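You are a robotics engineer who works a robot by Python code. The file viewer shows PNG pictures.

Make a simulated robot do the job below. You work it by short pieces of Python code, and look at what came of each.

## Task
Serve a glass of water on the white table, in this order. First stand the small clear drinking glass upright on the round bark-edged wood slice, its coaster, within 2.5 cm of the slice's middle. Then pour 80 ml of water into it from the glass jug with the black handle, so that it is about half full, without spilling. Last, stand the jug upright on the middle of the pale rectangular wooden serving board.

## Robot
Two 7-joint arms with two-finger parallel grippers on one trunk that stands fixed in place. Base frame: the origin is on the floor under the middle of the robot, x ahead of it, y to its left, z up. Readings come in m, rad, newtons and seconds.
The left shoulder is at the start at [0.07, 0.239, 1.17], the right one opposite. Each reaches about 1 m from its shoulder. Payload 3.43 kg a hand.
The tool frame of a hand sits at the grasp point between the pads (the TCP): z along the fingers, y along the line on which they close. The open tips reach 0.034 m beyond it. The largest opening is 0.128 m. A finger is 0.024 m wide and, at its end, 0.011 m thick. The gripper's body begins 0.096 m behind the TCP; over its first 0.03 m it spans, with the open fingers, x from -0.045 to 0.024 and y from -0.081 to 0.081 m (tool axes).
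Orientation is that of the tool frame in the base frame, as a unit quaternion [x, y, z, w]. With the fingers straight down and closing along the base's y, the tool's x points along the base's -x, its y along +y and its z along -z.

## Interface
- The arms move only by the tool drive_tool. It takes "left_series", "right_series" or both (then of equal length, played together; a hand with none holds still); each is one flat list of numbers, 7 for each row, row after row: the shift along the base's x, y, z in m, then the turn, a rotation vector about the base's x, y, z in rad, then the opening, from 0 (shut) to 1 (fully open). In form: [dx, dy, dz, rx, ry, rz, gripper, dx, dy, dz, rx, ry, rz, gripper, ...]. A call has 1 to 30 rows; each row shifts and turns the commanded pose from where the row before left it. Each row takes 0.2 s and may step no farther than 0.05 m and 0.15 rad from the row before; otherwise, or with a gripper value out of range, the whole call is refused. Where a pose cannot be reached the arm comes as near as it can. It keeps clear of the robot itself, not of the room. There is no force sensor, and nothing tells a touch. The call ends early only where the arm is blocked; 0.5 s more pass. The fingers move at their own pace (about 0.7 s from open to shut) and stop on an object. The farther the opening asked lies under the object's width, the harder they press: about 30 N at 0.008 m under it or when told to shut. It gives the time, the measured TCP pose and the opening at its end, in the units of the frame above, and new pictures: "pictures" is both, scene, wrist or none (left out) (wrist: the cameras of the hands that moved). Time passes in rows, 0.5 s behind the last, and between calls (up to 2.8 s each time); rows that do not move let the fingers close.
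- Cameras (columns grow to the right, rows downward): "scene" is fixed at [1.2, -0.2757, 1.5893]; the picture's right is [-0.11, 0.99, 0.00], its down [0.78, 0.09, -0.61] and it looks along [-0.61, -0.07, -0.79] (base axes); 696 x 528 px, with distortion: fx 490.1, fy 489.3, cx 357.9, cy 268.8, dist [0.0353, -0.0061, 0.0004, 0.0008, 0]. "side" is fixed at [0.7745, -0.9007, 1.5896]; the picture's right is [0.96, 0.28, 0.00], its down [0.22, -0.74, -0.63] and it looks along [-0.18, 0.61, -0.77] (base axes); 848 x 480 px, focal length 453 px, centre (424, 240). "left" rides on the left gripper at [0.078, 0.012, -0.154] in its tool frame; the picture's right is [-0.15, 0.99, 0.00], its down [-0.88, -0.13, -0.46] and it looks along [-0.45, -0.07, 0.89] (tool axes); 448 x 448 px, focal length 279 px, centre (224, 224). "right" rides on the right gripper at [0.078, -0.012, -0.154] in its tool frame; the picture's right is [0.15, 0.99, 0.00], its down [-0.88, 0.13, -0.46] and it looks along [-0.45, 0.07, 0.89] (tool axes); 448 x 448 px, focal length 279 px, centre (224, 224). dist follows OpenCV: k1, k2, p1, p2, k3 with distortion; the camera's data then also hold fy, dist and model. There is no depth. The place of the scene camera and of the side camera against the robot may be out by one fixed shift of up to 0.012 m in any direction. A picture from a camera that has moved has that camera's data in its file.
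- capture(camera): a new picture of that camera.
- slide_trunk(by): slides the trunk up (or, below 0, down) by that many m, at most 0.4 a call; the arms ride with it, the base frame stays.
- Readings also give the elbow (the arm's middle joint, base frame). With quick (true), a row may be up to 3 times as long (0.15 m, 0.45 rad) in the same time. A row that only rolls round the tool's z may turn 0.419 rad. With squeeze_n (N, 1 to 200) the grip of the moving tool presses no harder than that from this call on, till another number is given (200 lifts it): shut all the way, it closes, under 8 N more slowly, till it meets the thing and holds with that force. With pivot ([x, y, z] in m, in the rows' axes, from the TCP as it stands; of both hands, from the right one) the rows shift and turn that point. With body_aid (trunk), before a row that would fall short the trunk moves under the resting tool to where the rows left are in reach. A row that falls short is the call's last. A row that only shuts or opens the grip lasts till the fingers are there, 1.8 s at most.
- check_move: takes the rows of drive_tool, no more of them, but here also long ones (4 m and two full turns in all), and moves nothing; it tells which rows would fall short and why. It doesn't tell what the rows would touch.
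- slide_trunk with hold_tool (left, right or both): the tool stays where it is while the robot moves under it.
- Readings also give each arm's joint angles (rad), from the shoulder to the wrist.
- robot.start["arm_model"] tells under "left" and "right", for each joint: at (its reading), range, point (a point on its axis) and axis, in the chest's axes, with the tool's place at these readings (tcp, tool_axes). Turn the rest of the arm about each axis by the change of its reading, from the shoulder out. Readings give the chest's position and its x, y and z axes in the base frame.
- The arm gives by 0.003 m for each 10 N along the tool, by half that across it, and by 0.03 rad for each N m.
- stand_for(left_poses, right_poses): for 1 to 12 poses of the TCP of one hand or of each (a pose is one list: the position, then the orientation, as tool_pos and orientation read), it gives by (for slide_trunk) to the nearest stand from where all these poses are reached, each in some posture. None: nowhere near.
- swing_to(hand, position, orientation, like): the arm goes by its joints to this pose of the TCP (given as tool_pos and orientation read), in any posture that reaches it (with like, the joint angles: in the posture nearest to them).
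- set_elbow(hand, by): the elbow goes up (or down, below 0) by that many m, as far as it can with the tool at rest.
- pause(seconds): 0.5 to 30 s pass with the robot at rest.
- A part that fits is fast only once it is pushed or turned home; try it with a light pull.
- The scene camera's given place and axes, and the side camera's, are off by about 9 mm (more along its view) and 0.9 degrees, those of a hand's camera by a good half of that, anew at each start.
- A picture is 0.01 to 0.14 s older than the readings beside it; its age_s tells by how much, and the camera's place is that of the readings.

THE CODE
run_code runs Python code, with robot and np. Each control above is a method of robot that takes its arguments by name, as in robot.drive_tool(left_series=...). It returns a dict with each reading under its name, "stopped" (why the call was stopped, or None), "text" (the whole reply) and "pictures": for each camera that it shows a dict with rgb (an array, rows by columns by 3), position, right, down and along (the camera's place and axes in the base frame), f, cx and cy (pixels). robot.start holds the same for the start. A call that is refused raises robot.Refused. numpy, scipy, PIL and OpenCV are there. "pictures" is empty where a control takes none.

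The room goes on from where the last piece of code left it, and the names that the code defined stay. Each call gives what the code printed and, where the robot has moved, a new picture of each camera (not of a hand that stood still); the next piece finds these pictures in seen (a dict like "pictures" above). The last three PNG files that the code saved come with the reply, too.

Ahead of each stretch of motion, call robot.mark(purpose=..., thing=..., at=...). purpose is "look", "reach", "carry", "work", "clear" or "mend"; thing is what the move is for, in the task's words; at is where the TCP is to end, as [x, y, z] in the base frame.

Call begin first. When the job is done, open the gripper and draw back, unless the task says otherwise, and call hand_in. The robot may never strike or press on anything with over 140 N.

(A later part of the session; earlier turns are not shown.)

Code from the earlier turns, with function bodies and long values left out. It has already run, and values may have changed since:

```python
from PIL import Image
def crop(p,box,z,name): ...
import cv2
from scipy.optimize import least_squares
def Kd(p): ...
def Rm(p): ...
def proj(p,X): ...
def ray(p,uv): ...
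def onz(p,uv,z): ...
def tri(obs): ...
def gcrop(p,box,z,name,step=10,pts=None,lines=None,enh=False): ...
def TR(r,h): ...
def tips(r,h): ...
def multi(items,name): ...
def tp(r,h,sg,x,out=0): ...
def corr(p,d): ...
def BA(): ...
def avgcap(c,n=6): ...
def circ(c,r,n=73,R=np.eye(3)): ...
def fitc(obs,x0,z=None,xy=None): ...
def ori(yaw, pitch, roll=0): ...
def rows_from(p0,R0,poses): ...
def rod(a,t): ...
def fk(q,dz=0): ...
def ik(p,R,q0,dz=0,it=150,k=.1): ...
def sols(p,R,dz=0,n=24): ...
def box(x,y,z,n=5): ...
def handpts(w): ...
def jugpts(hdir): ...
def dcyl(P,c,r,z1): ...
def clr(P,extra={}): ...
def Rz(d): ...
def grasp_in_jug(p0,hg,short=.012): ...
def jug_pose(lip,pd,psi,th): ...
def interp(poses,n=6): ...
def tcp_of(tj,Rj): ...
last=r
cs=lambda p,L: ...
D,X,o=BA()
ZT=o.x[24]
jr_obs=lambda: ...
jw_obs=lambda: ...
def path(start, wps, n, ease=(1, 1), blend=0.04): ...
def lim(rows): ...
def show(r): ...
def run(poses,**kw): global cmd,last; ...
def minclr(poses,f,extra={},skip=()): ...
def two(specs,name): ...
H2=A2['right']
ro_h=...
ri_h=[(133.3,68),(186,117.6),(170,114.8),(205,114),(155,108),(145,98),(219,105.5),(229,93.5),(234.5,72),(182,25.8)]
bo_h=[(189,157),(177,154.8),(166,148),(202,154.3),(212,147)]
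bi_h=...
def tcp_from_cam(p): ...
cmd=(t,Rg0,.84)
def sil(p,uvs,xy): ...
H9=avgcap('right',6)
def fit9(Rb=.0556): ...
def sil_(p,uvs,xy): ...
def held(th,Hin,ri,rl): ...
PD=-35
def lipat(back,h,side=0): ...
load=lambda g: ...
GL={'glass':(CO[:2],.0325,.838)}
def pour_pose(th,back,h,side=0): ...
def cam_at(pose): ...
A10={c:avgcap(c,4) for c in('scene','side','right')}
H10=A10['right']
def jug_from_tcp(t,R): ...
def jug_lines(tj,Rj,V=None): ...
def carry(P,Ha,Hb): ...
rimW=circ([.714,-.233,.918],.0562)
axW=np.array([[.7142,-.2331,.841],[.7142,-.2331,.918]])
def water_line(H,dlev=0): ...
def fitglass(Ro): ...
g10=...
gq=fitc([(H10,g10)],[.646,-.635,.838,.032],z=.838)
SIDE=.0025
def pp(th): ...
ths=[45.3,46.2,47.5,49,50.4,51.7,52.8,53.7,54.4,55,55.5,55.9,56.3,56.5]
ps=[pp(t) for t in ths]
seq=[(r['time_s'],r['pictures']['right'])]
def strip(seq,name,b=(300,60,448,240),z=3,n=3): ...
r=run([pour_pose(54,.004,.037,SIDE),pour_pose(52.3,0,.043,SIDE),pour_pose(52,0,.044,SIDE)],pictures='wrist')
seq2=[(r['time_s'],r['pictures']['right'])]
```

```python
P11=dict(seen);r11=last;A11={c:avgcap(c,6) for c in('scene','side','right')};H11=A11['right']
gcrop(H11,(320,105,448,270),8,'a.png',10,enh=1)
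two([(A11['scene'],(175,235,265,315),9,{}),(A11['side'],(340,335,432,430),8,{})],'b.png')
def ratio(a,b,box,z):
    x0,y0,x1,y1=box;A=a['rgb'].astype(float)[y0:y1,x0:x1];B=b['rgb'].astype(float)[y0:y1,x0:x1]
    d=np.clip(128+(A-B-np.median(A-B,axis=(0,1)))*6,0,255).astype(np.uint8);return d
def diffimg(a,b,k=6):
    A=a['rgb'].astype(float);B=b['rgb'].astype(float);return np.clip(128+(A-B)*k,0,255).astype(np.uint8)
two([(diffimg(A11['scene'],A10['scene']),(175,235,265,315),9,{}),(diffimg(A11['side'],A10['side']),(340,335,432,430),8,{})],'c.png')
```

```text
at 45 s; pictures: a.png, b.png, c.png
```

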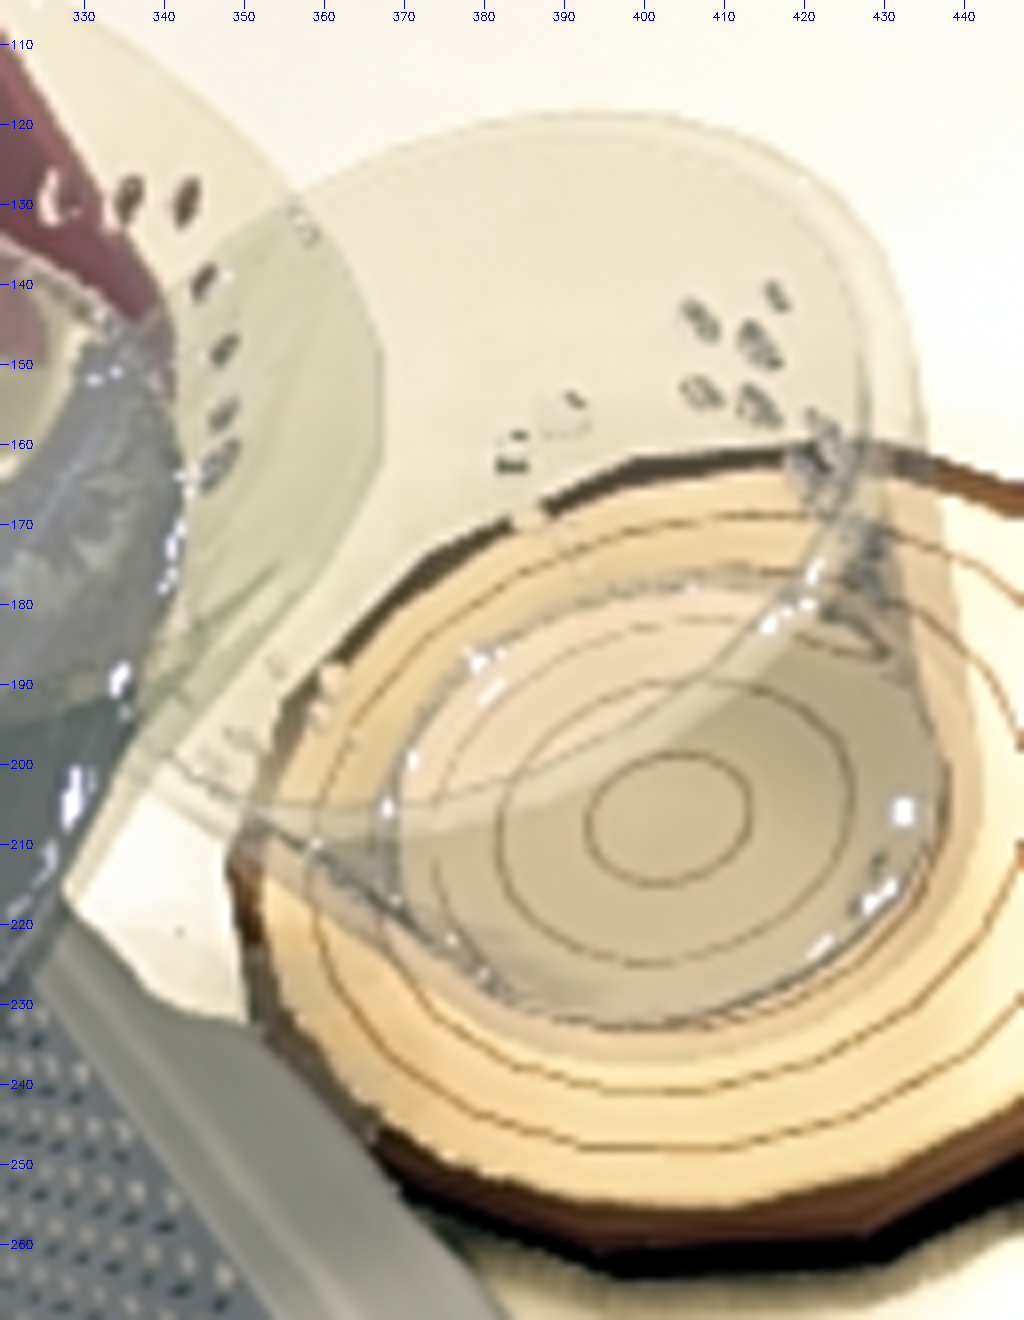

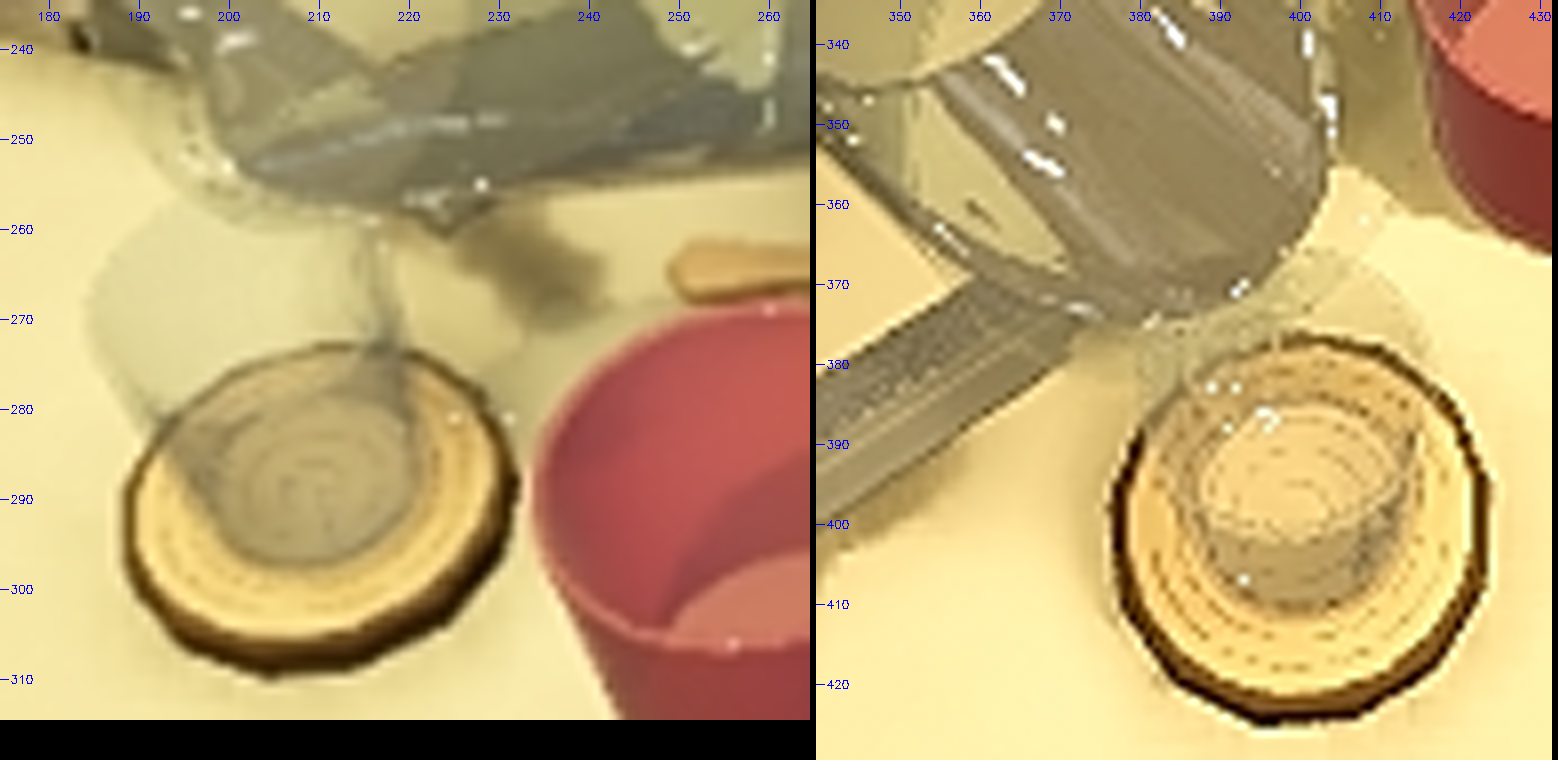

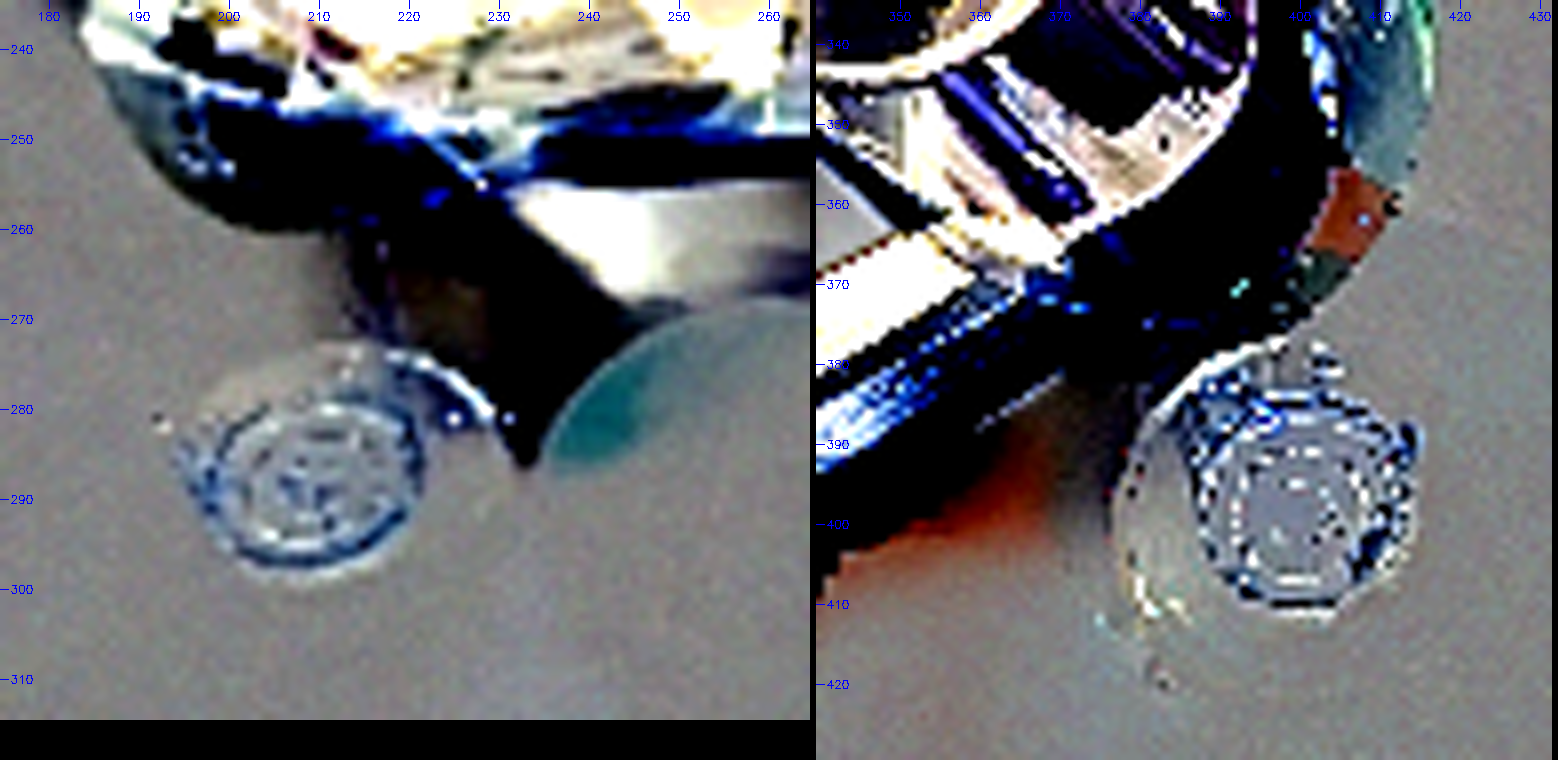

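```python
Hs=[corr(p,D['right']) for t,p in seq]
two([(Hs[i],(315,110,415,255),7,dict(enh=2)) for i in(0,2)],'a.png')
two([(Hs[i],(315,110,415,255),7,dict(enh=2)) for i in(3,4)],'b.png')
rim=carry(rimW,H9,Hs[4]);lp=rim[rim[:,2].argmin()];print('lip',lp,proj(Hs[4],lp))
ax=carry(axW,H9,Hs[4]);u=(ax[1]-ax[0])/np.linalg.norm(ax[1]-ax[0])
print('wall',[(d,proj(Hs[4],lp-u*d)[0].round(0)) for d in(0,.005,.01,.015,.02,.03,.04)])
print('plumb',[(d,proj(Hs[4],lp-[0,0,d])[0].round(0)) for d in(.01,.02,.03,.05,.09)])
print('patch',onz(Hs[4],[(342,205),(356,215),(345,225),(362,238),(350,238)],ZT))
print('glass rim by hand',fitc([(H11,[(393,118.2),(410,121),(424,129),(432,143),(375,121.5),(358,128.5),(346,138),(365,209),(385,205.5),(350,207.5),(338,201)])],gq,z=.839))
wq=[(367,205),(370.5,195),(379,185),(392,179),(407,176.3),(418,177),(400,233),(415,230),(430,220),(437,208),(385,231)]
print(fitc([(H11,wq)],[.647,-.633,.776,.024],xy=[.647,-.6325]))
print(fitc([(H11,wq[:6])],[.647,-.633,.776,.024],xy=[.647,-.6325]))
```

```text
lip [ 0.6383 -0.6273  0.8675] [[349.9239 121.7845]]
wall [(0, array([350., 122.])), (0.005, array([346., 130.])), (0.01, array([342., 139.])), (0.015, array([338., 146.])), (0.02, array([334., 154.])), (0.03, array([327., 168.])), (0.04, array([321., 181.]))]
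plumb [(0.01, array([358., 131.])), (0.02, array([365., 140.])), (0.03, array([372., 149.])), (0.05, array([384., 164.])), (0.09, array([404., 188.]))]
patch [[ 0.62   -0.5751  0.759 ]
 [ 0.6141 -0.5916  0.759 ]
 [ 0.6029 -0.586   0.759 ]
 [ 0.5963 -0.6049  0.759 ]
 [ 0.5932 -0.5953  0.759 ]]
[ 0.6466 -0.6307  0.839   0.032 ] rms mm 0.36
glass rim by hand [ 0.6466 -0.6307  0.839   0.032 ]
[ 0.647  -0.6325  0.7755  0.0245] rms mm 0.86
[ 0.647  -0.6325  0.7755  0.0245]
[ 0.647  -0.6325  0.7747  0.0249] rms mm 0.95
[ 0.647  -0.6325  0.7747  0.0249]
at 45 s; pictures: a.png, b.png
```

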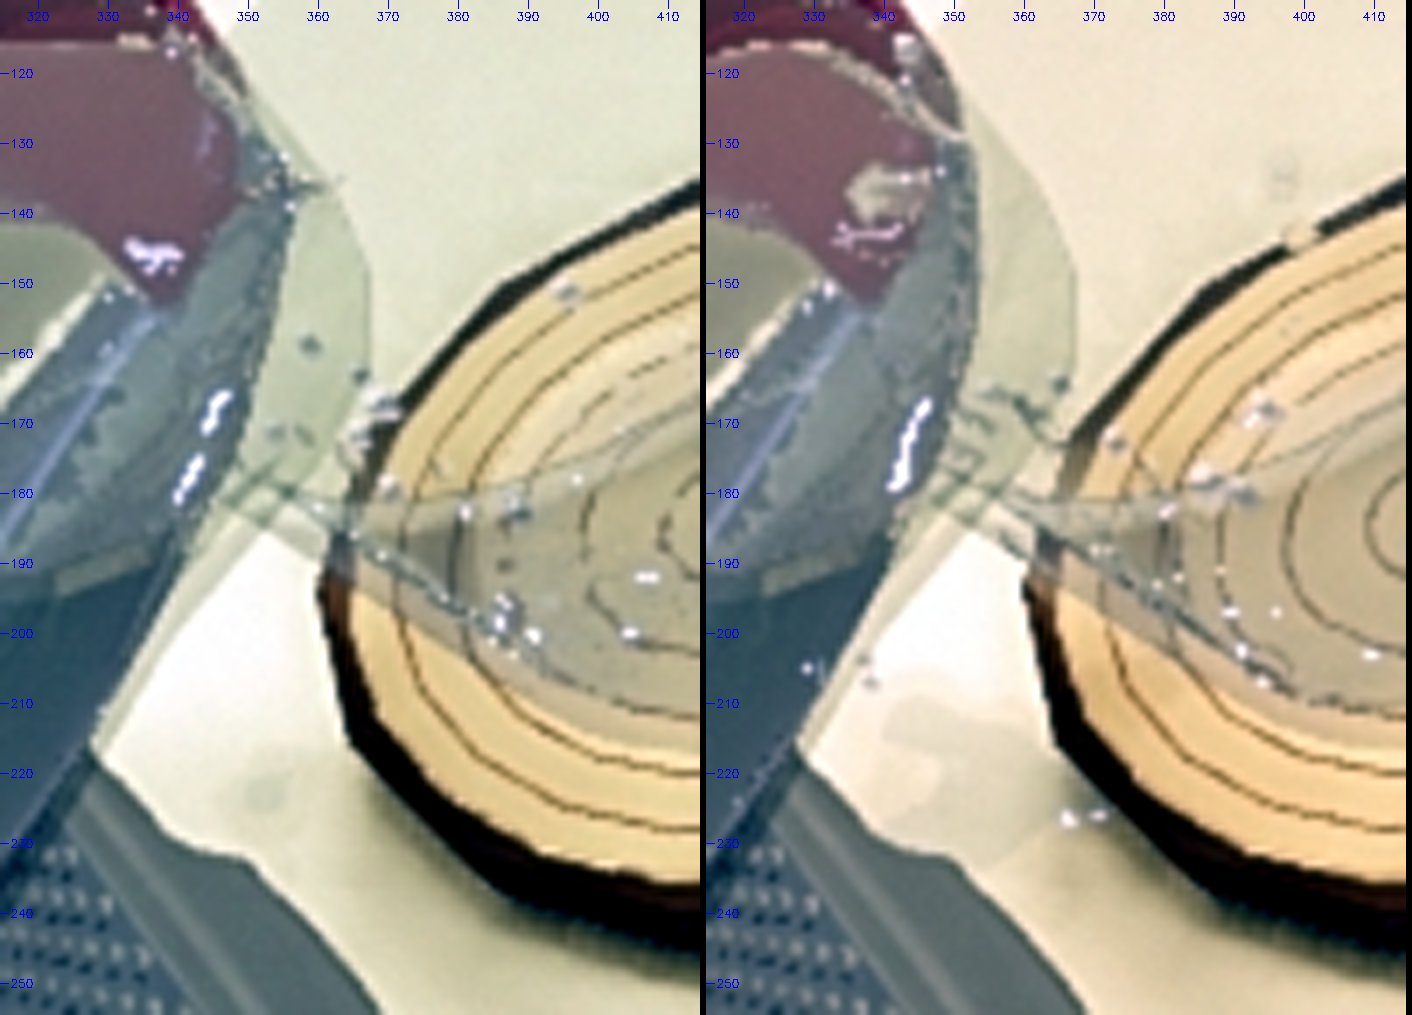

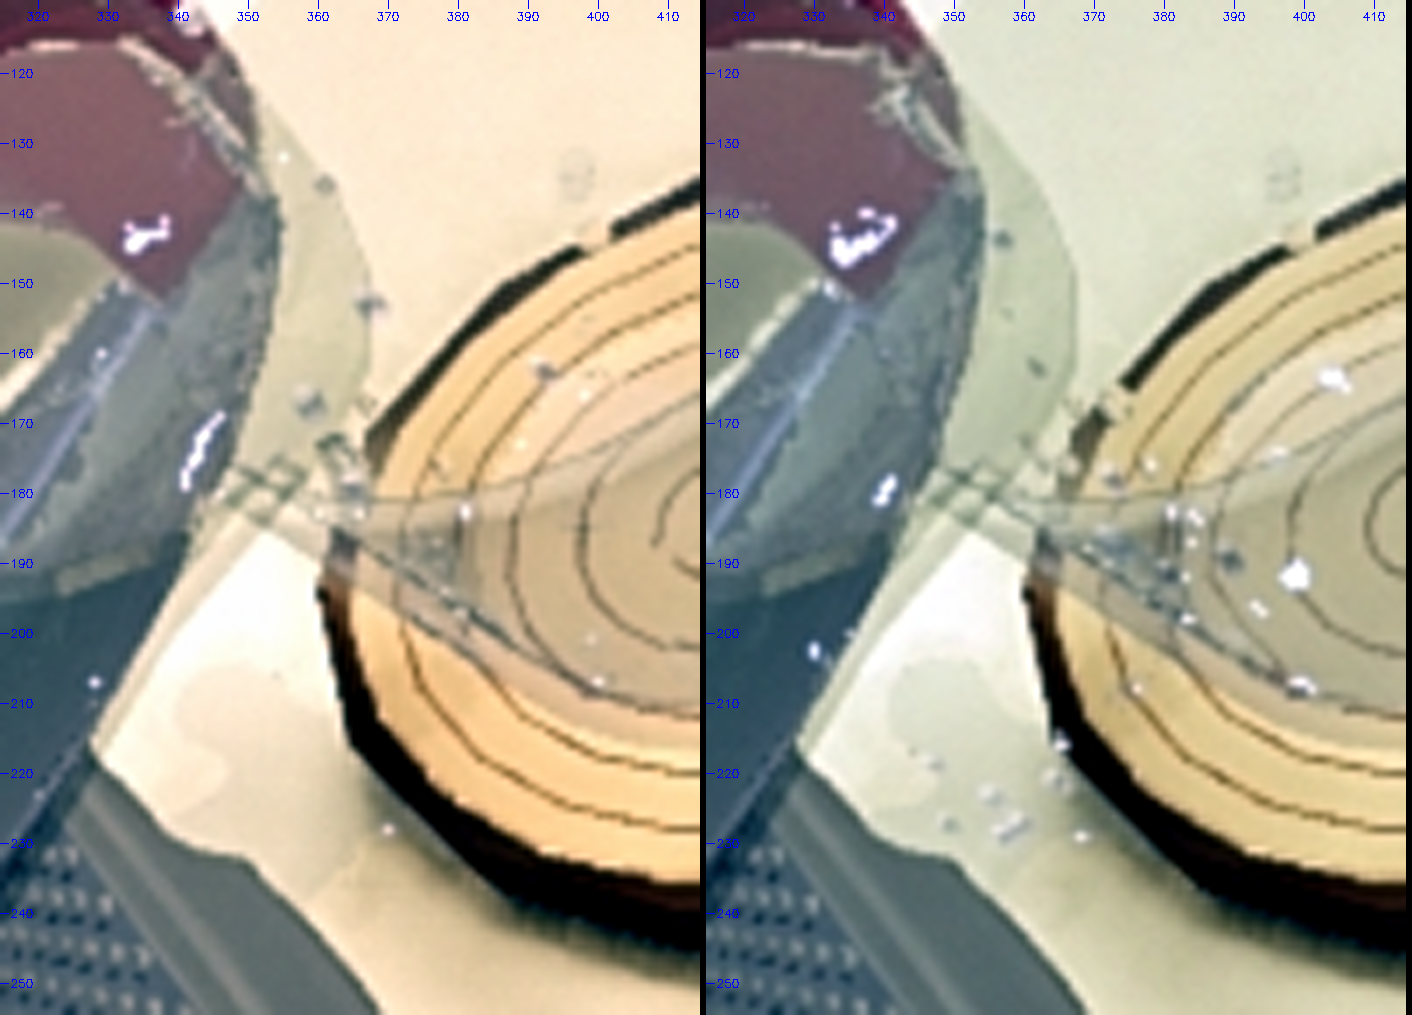

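```python
rim=carry(rimW,H9,H11);lp=rim[rim[:,2].argmin()];wl,th,pd_=water_line(H11)
a=np.radians(PD);fw=np.array([np.cos(a),np.sin(a),0]);lf=np.array([-np.sin(a),np.cos(a),0])
def lip_exact(H):
    ax=carry(axW,H9,H);u=(ax[1]-ax[0])/np.linalg.norm(ax[1]-ax[0]);d=np.array([0,0,-1.])+u*u[2];d/=np.linalg.norm(d);return ax[1]+d*.0562,u,ax[1]
lp,u,rc=lip_exact(H11);gh=np.array([.6466,-.6307,.839])
print('tilt',th,pd_,'lip',lp,'fwd',(lp-gh)@fw,'left',(lp-gh)@lf,'h',lp[2]-gh[2],'water z model',wl[0,2])
gcrop(H11,(130,60,380,320),5,'a.png',10,lines=[proj(H11,rim),proj(H11,wl)])
tj,Rj=jug_from_tcp(*TR(r11,'right'));GL2=[np.r_[.6469,-.6355,.839,.032]]
two([(A11[c],b,9,dict(enh=1,lines=[proj(A11[c],l) for l in [rim]]+cs(A11[c],GL2))) for c,b in(('scene',(172,190,250,295)),('side',(345,305,430,410)))],'b.png')
two([(A11[c],b,9,dict(enh=1)) for c,b in(('scene',(172,190,250,295)),('side',(345,305,430,410)))],'c.png')
```

```text
tilt 52.15775843610102 -34.72089413233675 lip [ 0.6474 -0.6328  0.8821] fwd 0.0018464224864437394 left -0.001229464578084494 h 0.043084717441114195 water z model 0.8792273357816109
at 45 s; pictures: a.png, b.png, c.png
```

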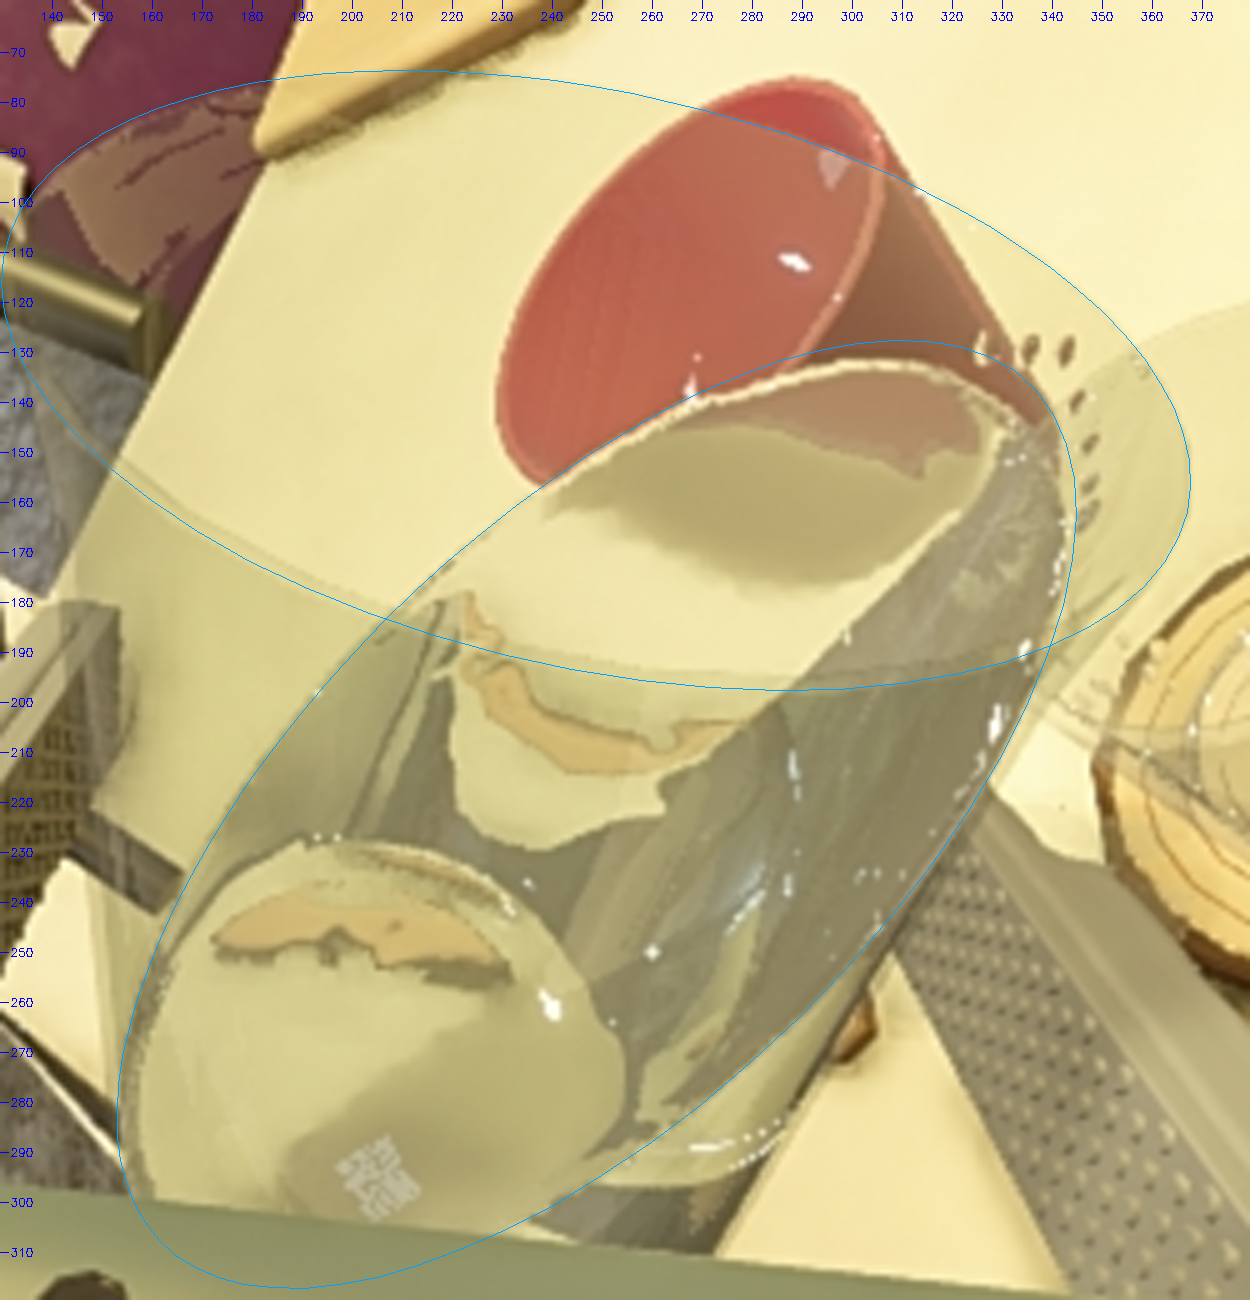

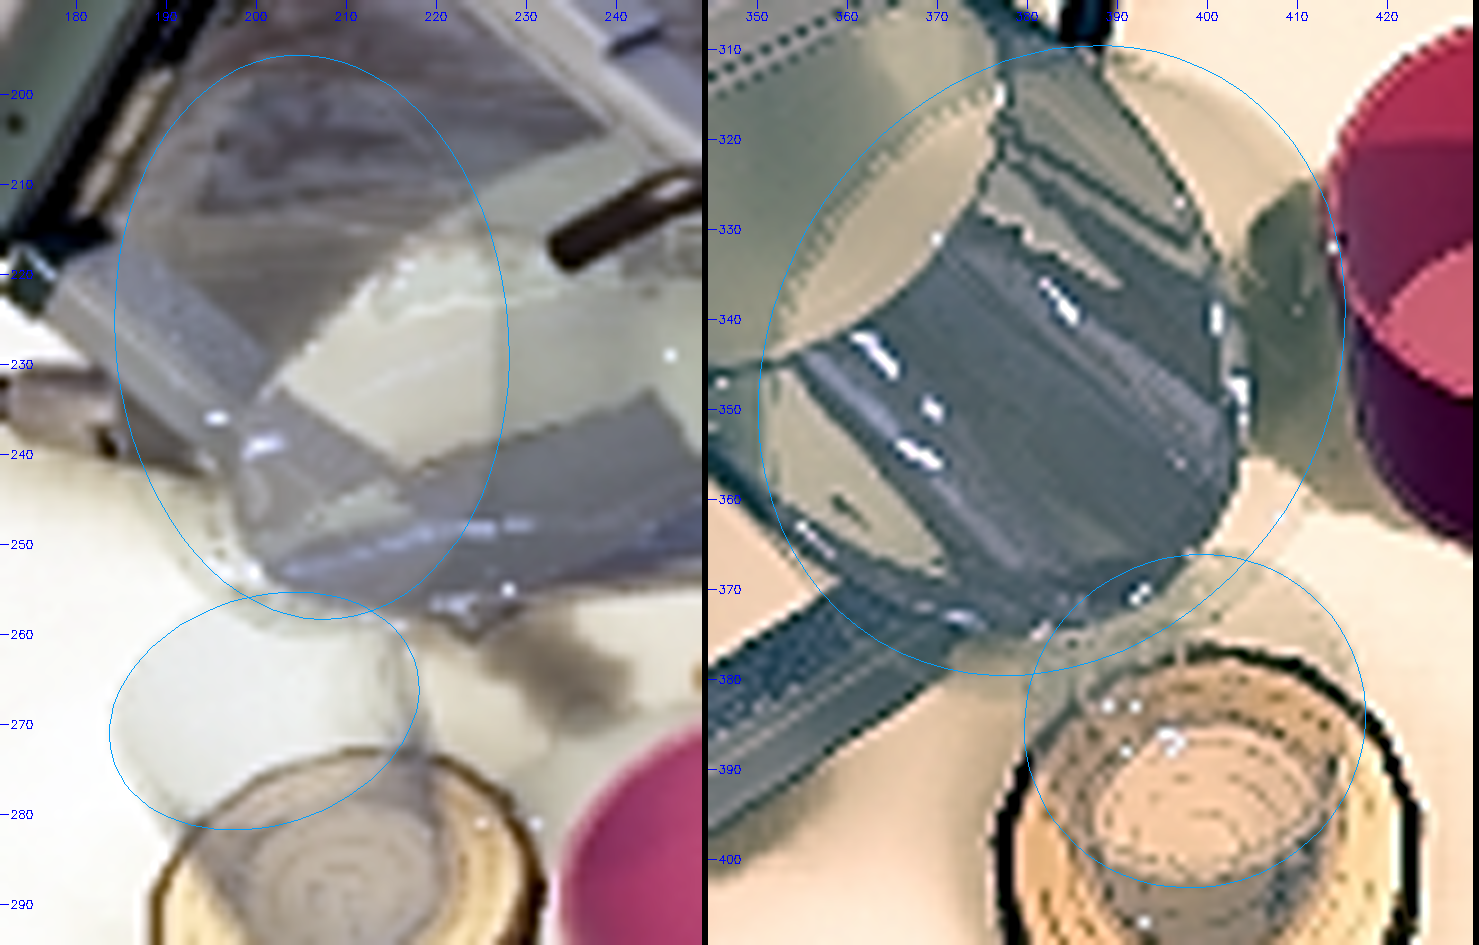

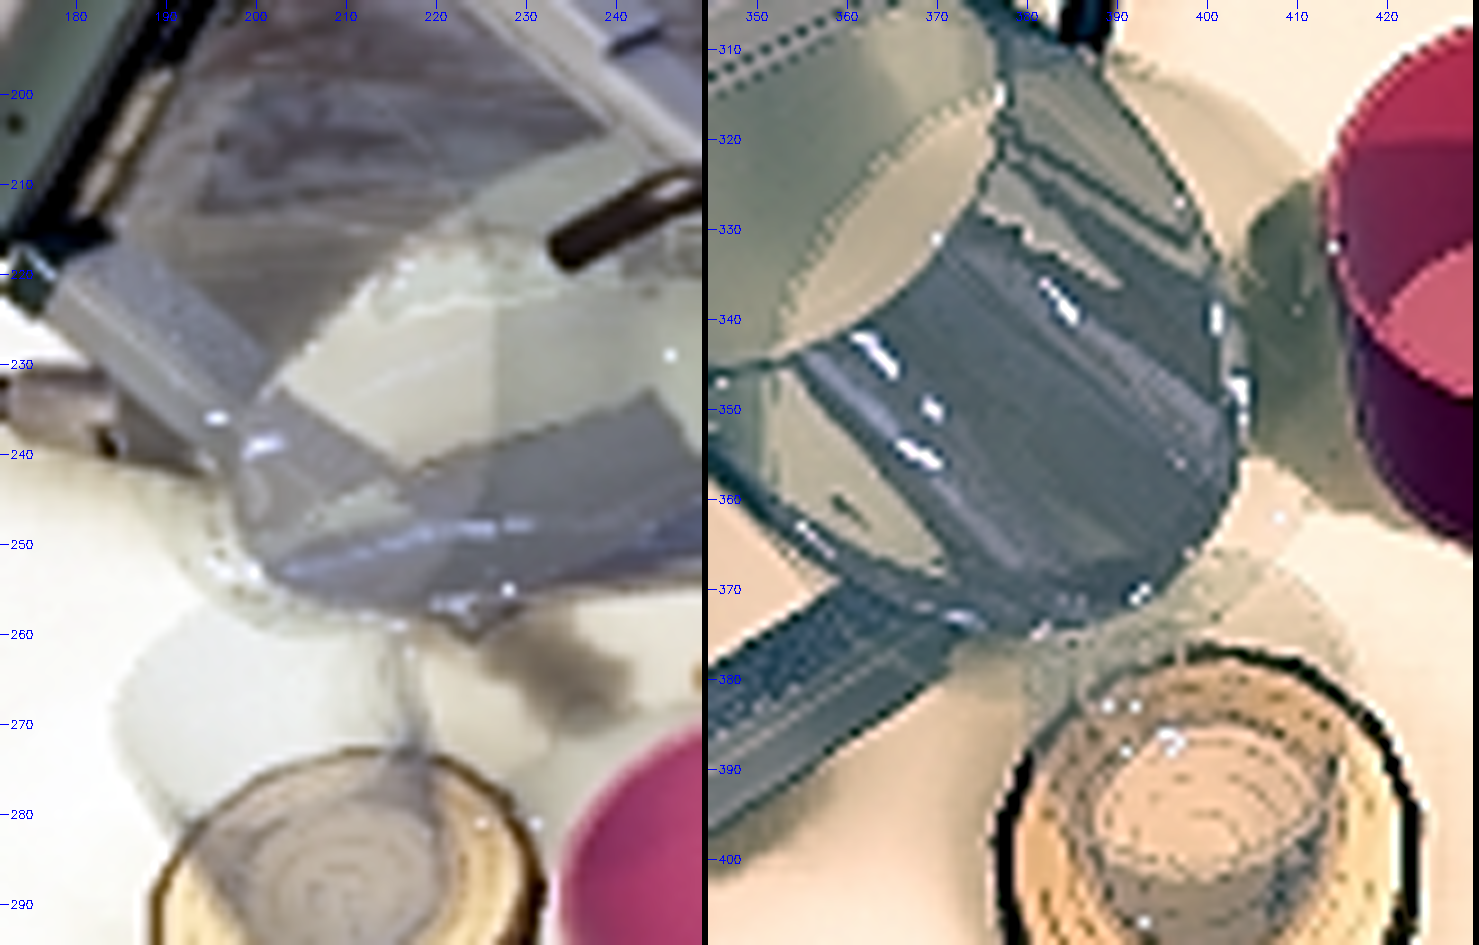

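```python
from scipy.optimize import brentq
RI=.0527;HIN=.155;RL=.054
xs_=np.linspace(-RI,RI,401);w_=2*np.sqrt(np.maximum(RI**2-xs_**2,0))
def heldh(th,head):
    t=np.radians(th);return np.trapezoid(w_*np.clip(HIN+head/np.cos(t)-(RL-xs_)*np.tan(t),0,HIN),xs_)*1e6
V0=np.pi*RI**2*(HIN-.077)*1e6
def sim(tt,ths,Vout,k,h0,T,dt=.02,n=2):
    log=[]
    for t in np.arange(0,T,dt):
        th=np.interp(t-.33,tt,ths)-.25;A=(heldh(th,.002)-heldh(th,0))/2
        head=(V0-Vout-heldh(th,0))/A;q=k*max(head-h0,0)**n;Vout+=q*dt;log.append((t,th,head,q,Vout))
    return np.array(log)
ths1=[45]+ths+[56.5,54,52.3,52];tt1=list(np.arange(15)*.2)+[6.3,6.5,6.7,6.9]
for k,h0 in((.77,0),(.77,.5),(1.1,.8),(.5,.2)):print(k,h0,sim(tt1,ths1,0,k,h0,8)[-1,4])
up=[52.3,53.2,54.8,56.5,57.8,58.5,58.8,59.0,59.15,59.3,59.45,59.6];dn=[58.6,56.5,54.4,53.3,53]
def prof(th0,up,dn,gap):
    tt=list(np.arange(len(up)+1)*.2);t1=tt[-1]+gap;return tt+list(t1+np.arange(len(dn)+1)*.2),[th0]+up+[up[-1]]+dn
for k,h0 in((.77,.5),(1.1,.8),(.5,.2),(1.2,0)):
    for gap in(1.0,1.4):
        L=sim(*prof(52,up,dn,gap),7,k,h0,6);print(k,h0,gap,'total',L[-1,4].round(1),'maxQ',L[:,3].max().round(1),'maxhead',L[:,2].max().round(1))
def pq(th):
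    h=np.interp(th,[52,53,55,57,59,62],[.044,.039,.033,.0295,.0258,.024]);b=np.interp(th,[52,54,57,58.6],[0,-.004,-.004,0.]);return pour_pose(th,b,h,.0035)
print(minclr([pq(t) for t in up+dn],load,GL),lim(rows_from(cmd[0],cmd[1],[pq(t) for t in up+dn])))
print(robot.check_move(right_series=rows_from(cmd[0],cmd[1],[pq(t) for t in up+[61.5]+dn]))['text'])
```

```text
0.77 0 9.522344257785232
0.77 0.5 5.9027257752004045
1.1 0.8 5.362271428453974
0.5 0.2 5.726412825193156
0.77 0.5 1.0 total 47.3 maxQ 18.3 maxhead 5.4
0.77 0.5 1.4 total 51.5 maxQ 18.3 maxhead 5.4
1.1 0.8 1.0 total 52.2 maxQ 20.8 maxhead 5.1
1.1 0.8 1.4 total 56.3 maxQ 20.8 maxhead 5.1
0.5 0.2 1.0 total 40.4 maxQ 15.1 maxhead 5.7
0.5 0.2 1.4 total 44.3 maxQ 15.1 maxhead 5.7
1.2 0 1.0 total 64.5 maxQ 27.7 maxhead 4.8
1.2 0 1.4 total 69.0 maxQ 27.7 maxhead 4.8
{'glass': 0.006, 'table': 0.014, 'red': 0.028, 'tube2': 0.049} (np.float64(0.0035), np.float64(0.037))
every row is in reach
at 45 s; pictures: scene, side
```

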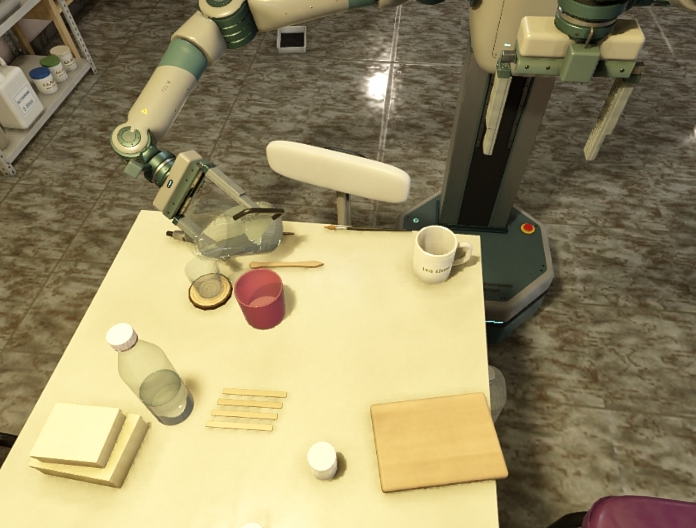

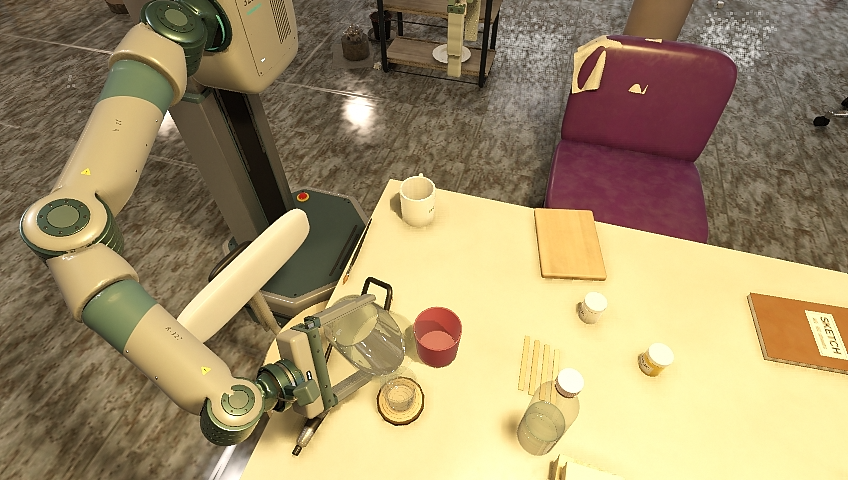

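```python
up=[52.3,53.2,54.8,56.5,57.8,58.5,58.8,59.0,59.15]
U=[pq(t) for t in up];Dn=[pq(t) for t in dn]
robot.mark(purpose='work',thing='pour 80 ml of water from the jug into the glass',at=[float(v) for v in U[-1][0]])
try:
    ra=run(U,pictures='wrist')
finally:
    rb=run(Dn,pictures='wrist')
seq3=[(ra['time_s'],ra['pictures']['right']),(rb['time_s'],rb['pictures']['right'])]
Hq=[corr(p,D['right']) for t,p in seq3]
for H in Hq:
    lp,u,rc=lip_exact(H);print(round(water_line(H)[1],2),'fwd',(lp-gh)@fw,'left',(lp-gh)@lf,'h',lp[2]-gh[2])
two([(H,(295,55,448,265),5,dict(enh=1)) for H in Hq],'a.png')
```

```text
t 46.7 stopped None tcp [ 0.5719 -0.5936  0.879 ] cmd-meas [-0.0007 -0.0009  0.0013] [ 0.26 -0.17  0.35] w 0.1103 q [0.963, 1.304, -1.311, 0.974, -0.297, 1.37, -0.764]
t 48.4 stopped None tcp [ 0.5743 -0.5941  0.8829] cmd-meas [-0.0026 -0.0008  0.0014] [-0.35 -0.38  0.23] w 0.1103 q [0.949, 1.333, -1.292, 1.03, -0.3, 1.309, -0.841]
58.88 fwd 0.0009465877648697789 left 0.0003224871830943777 h 0.025431303230879387
53.19 fwd 0.004156624714607842 left 0.0002655686511680738 h 0.03830890501660311
at 49 s; pictures: scene, right, side, a.png
```

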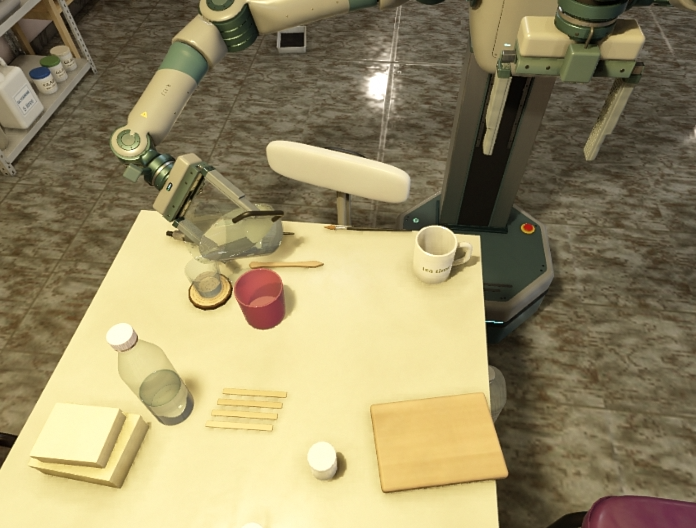

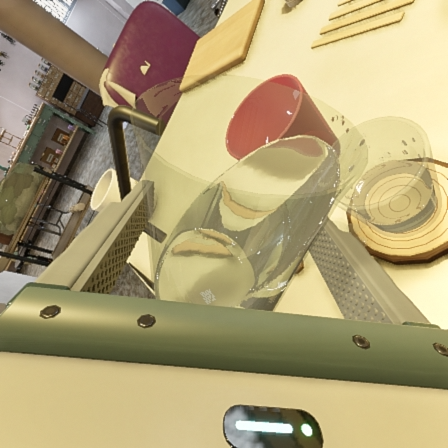

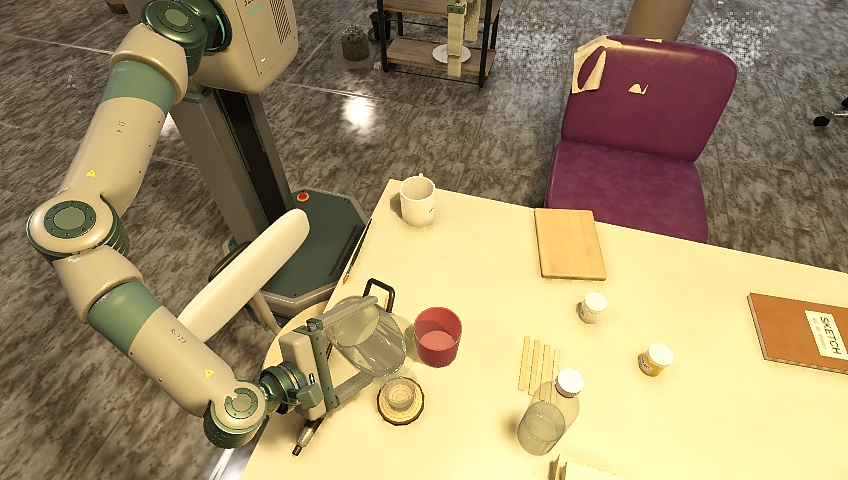

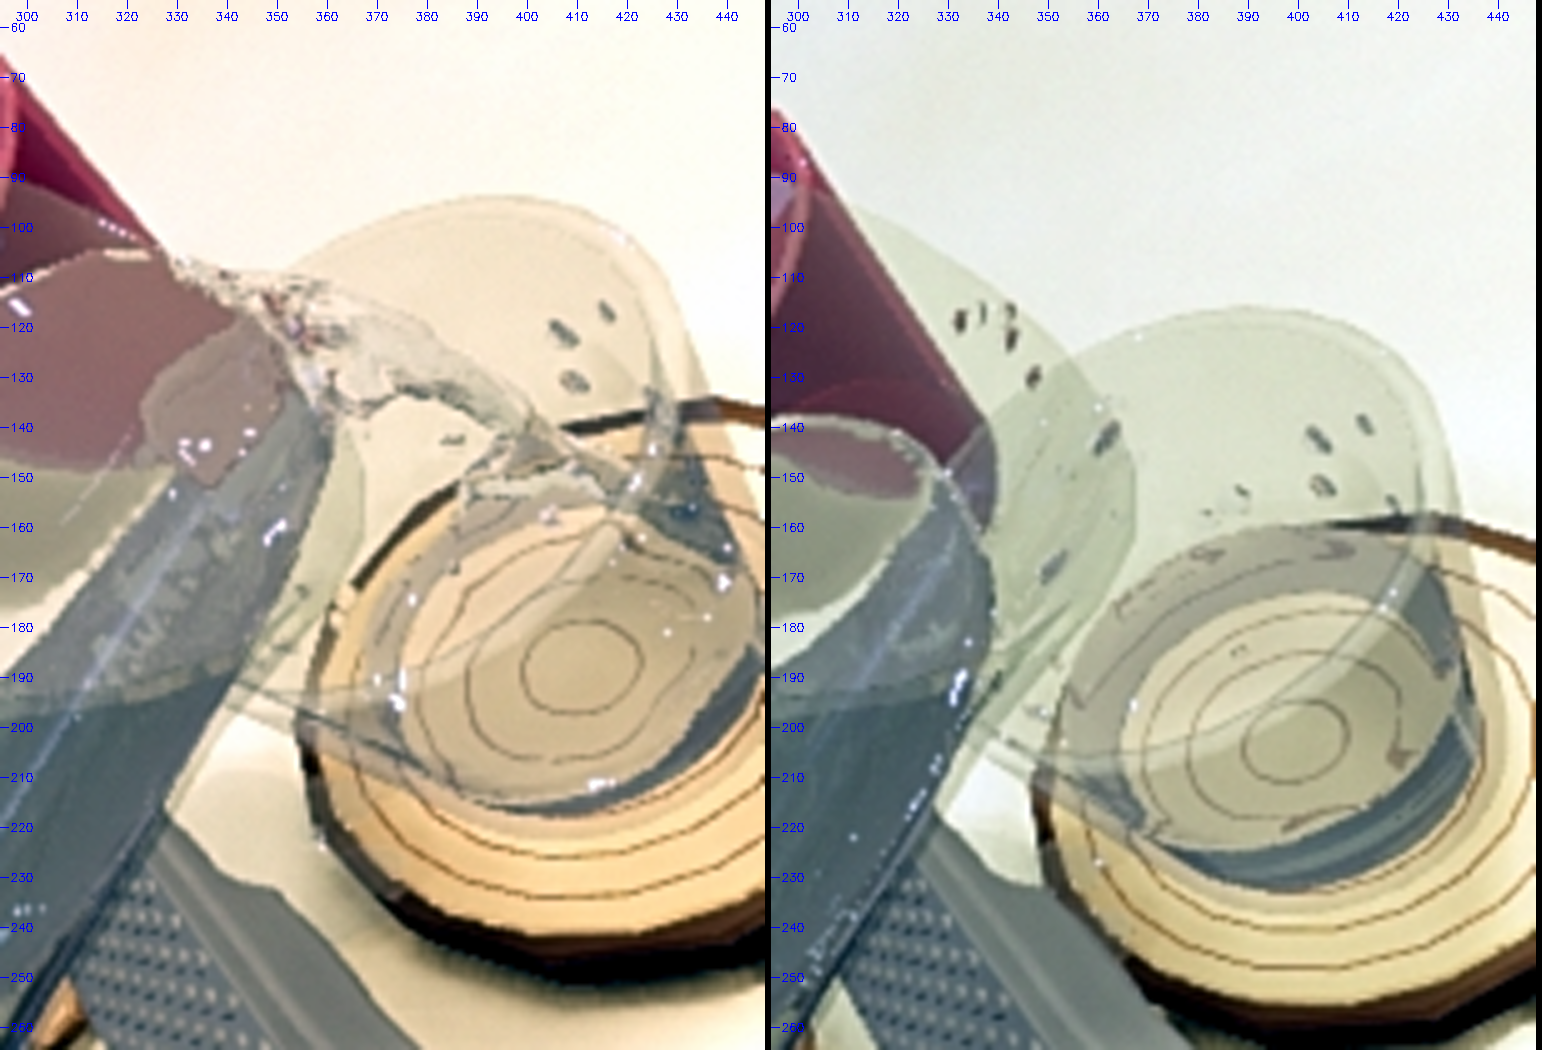

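```python
P12=dict(seen);r12=last;A12={c:avgcap(c,4) for c in('scene','side','right')};H12=A12['right']
gcrop(H12,(320,105,448,245),9,'a.png',10,enh=1)
two([(A12['scene'],(178,245,245,315),11,dict(enh=1)),(A12['side'],(368,360,432,430),11,dict(enh=1))],'b.png')
gcrop(Hq[0],(320,85,448,230),9,'c.png',10,enh=1)
```

```text
at 49 s; pictures: a.png, b.png, c.png
```

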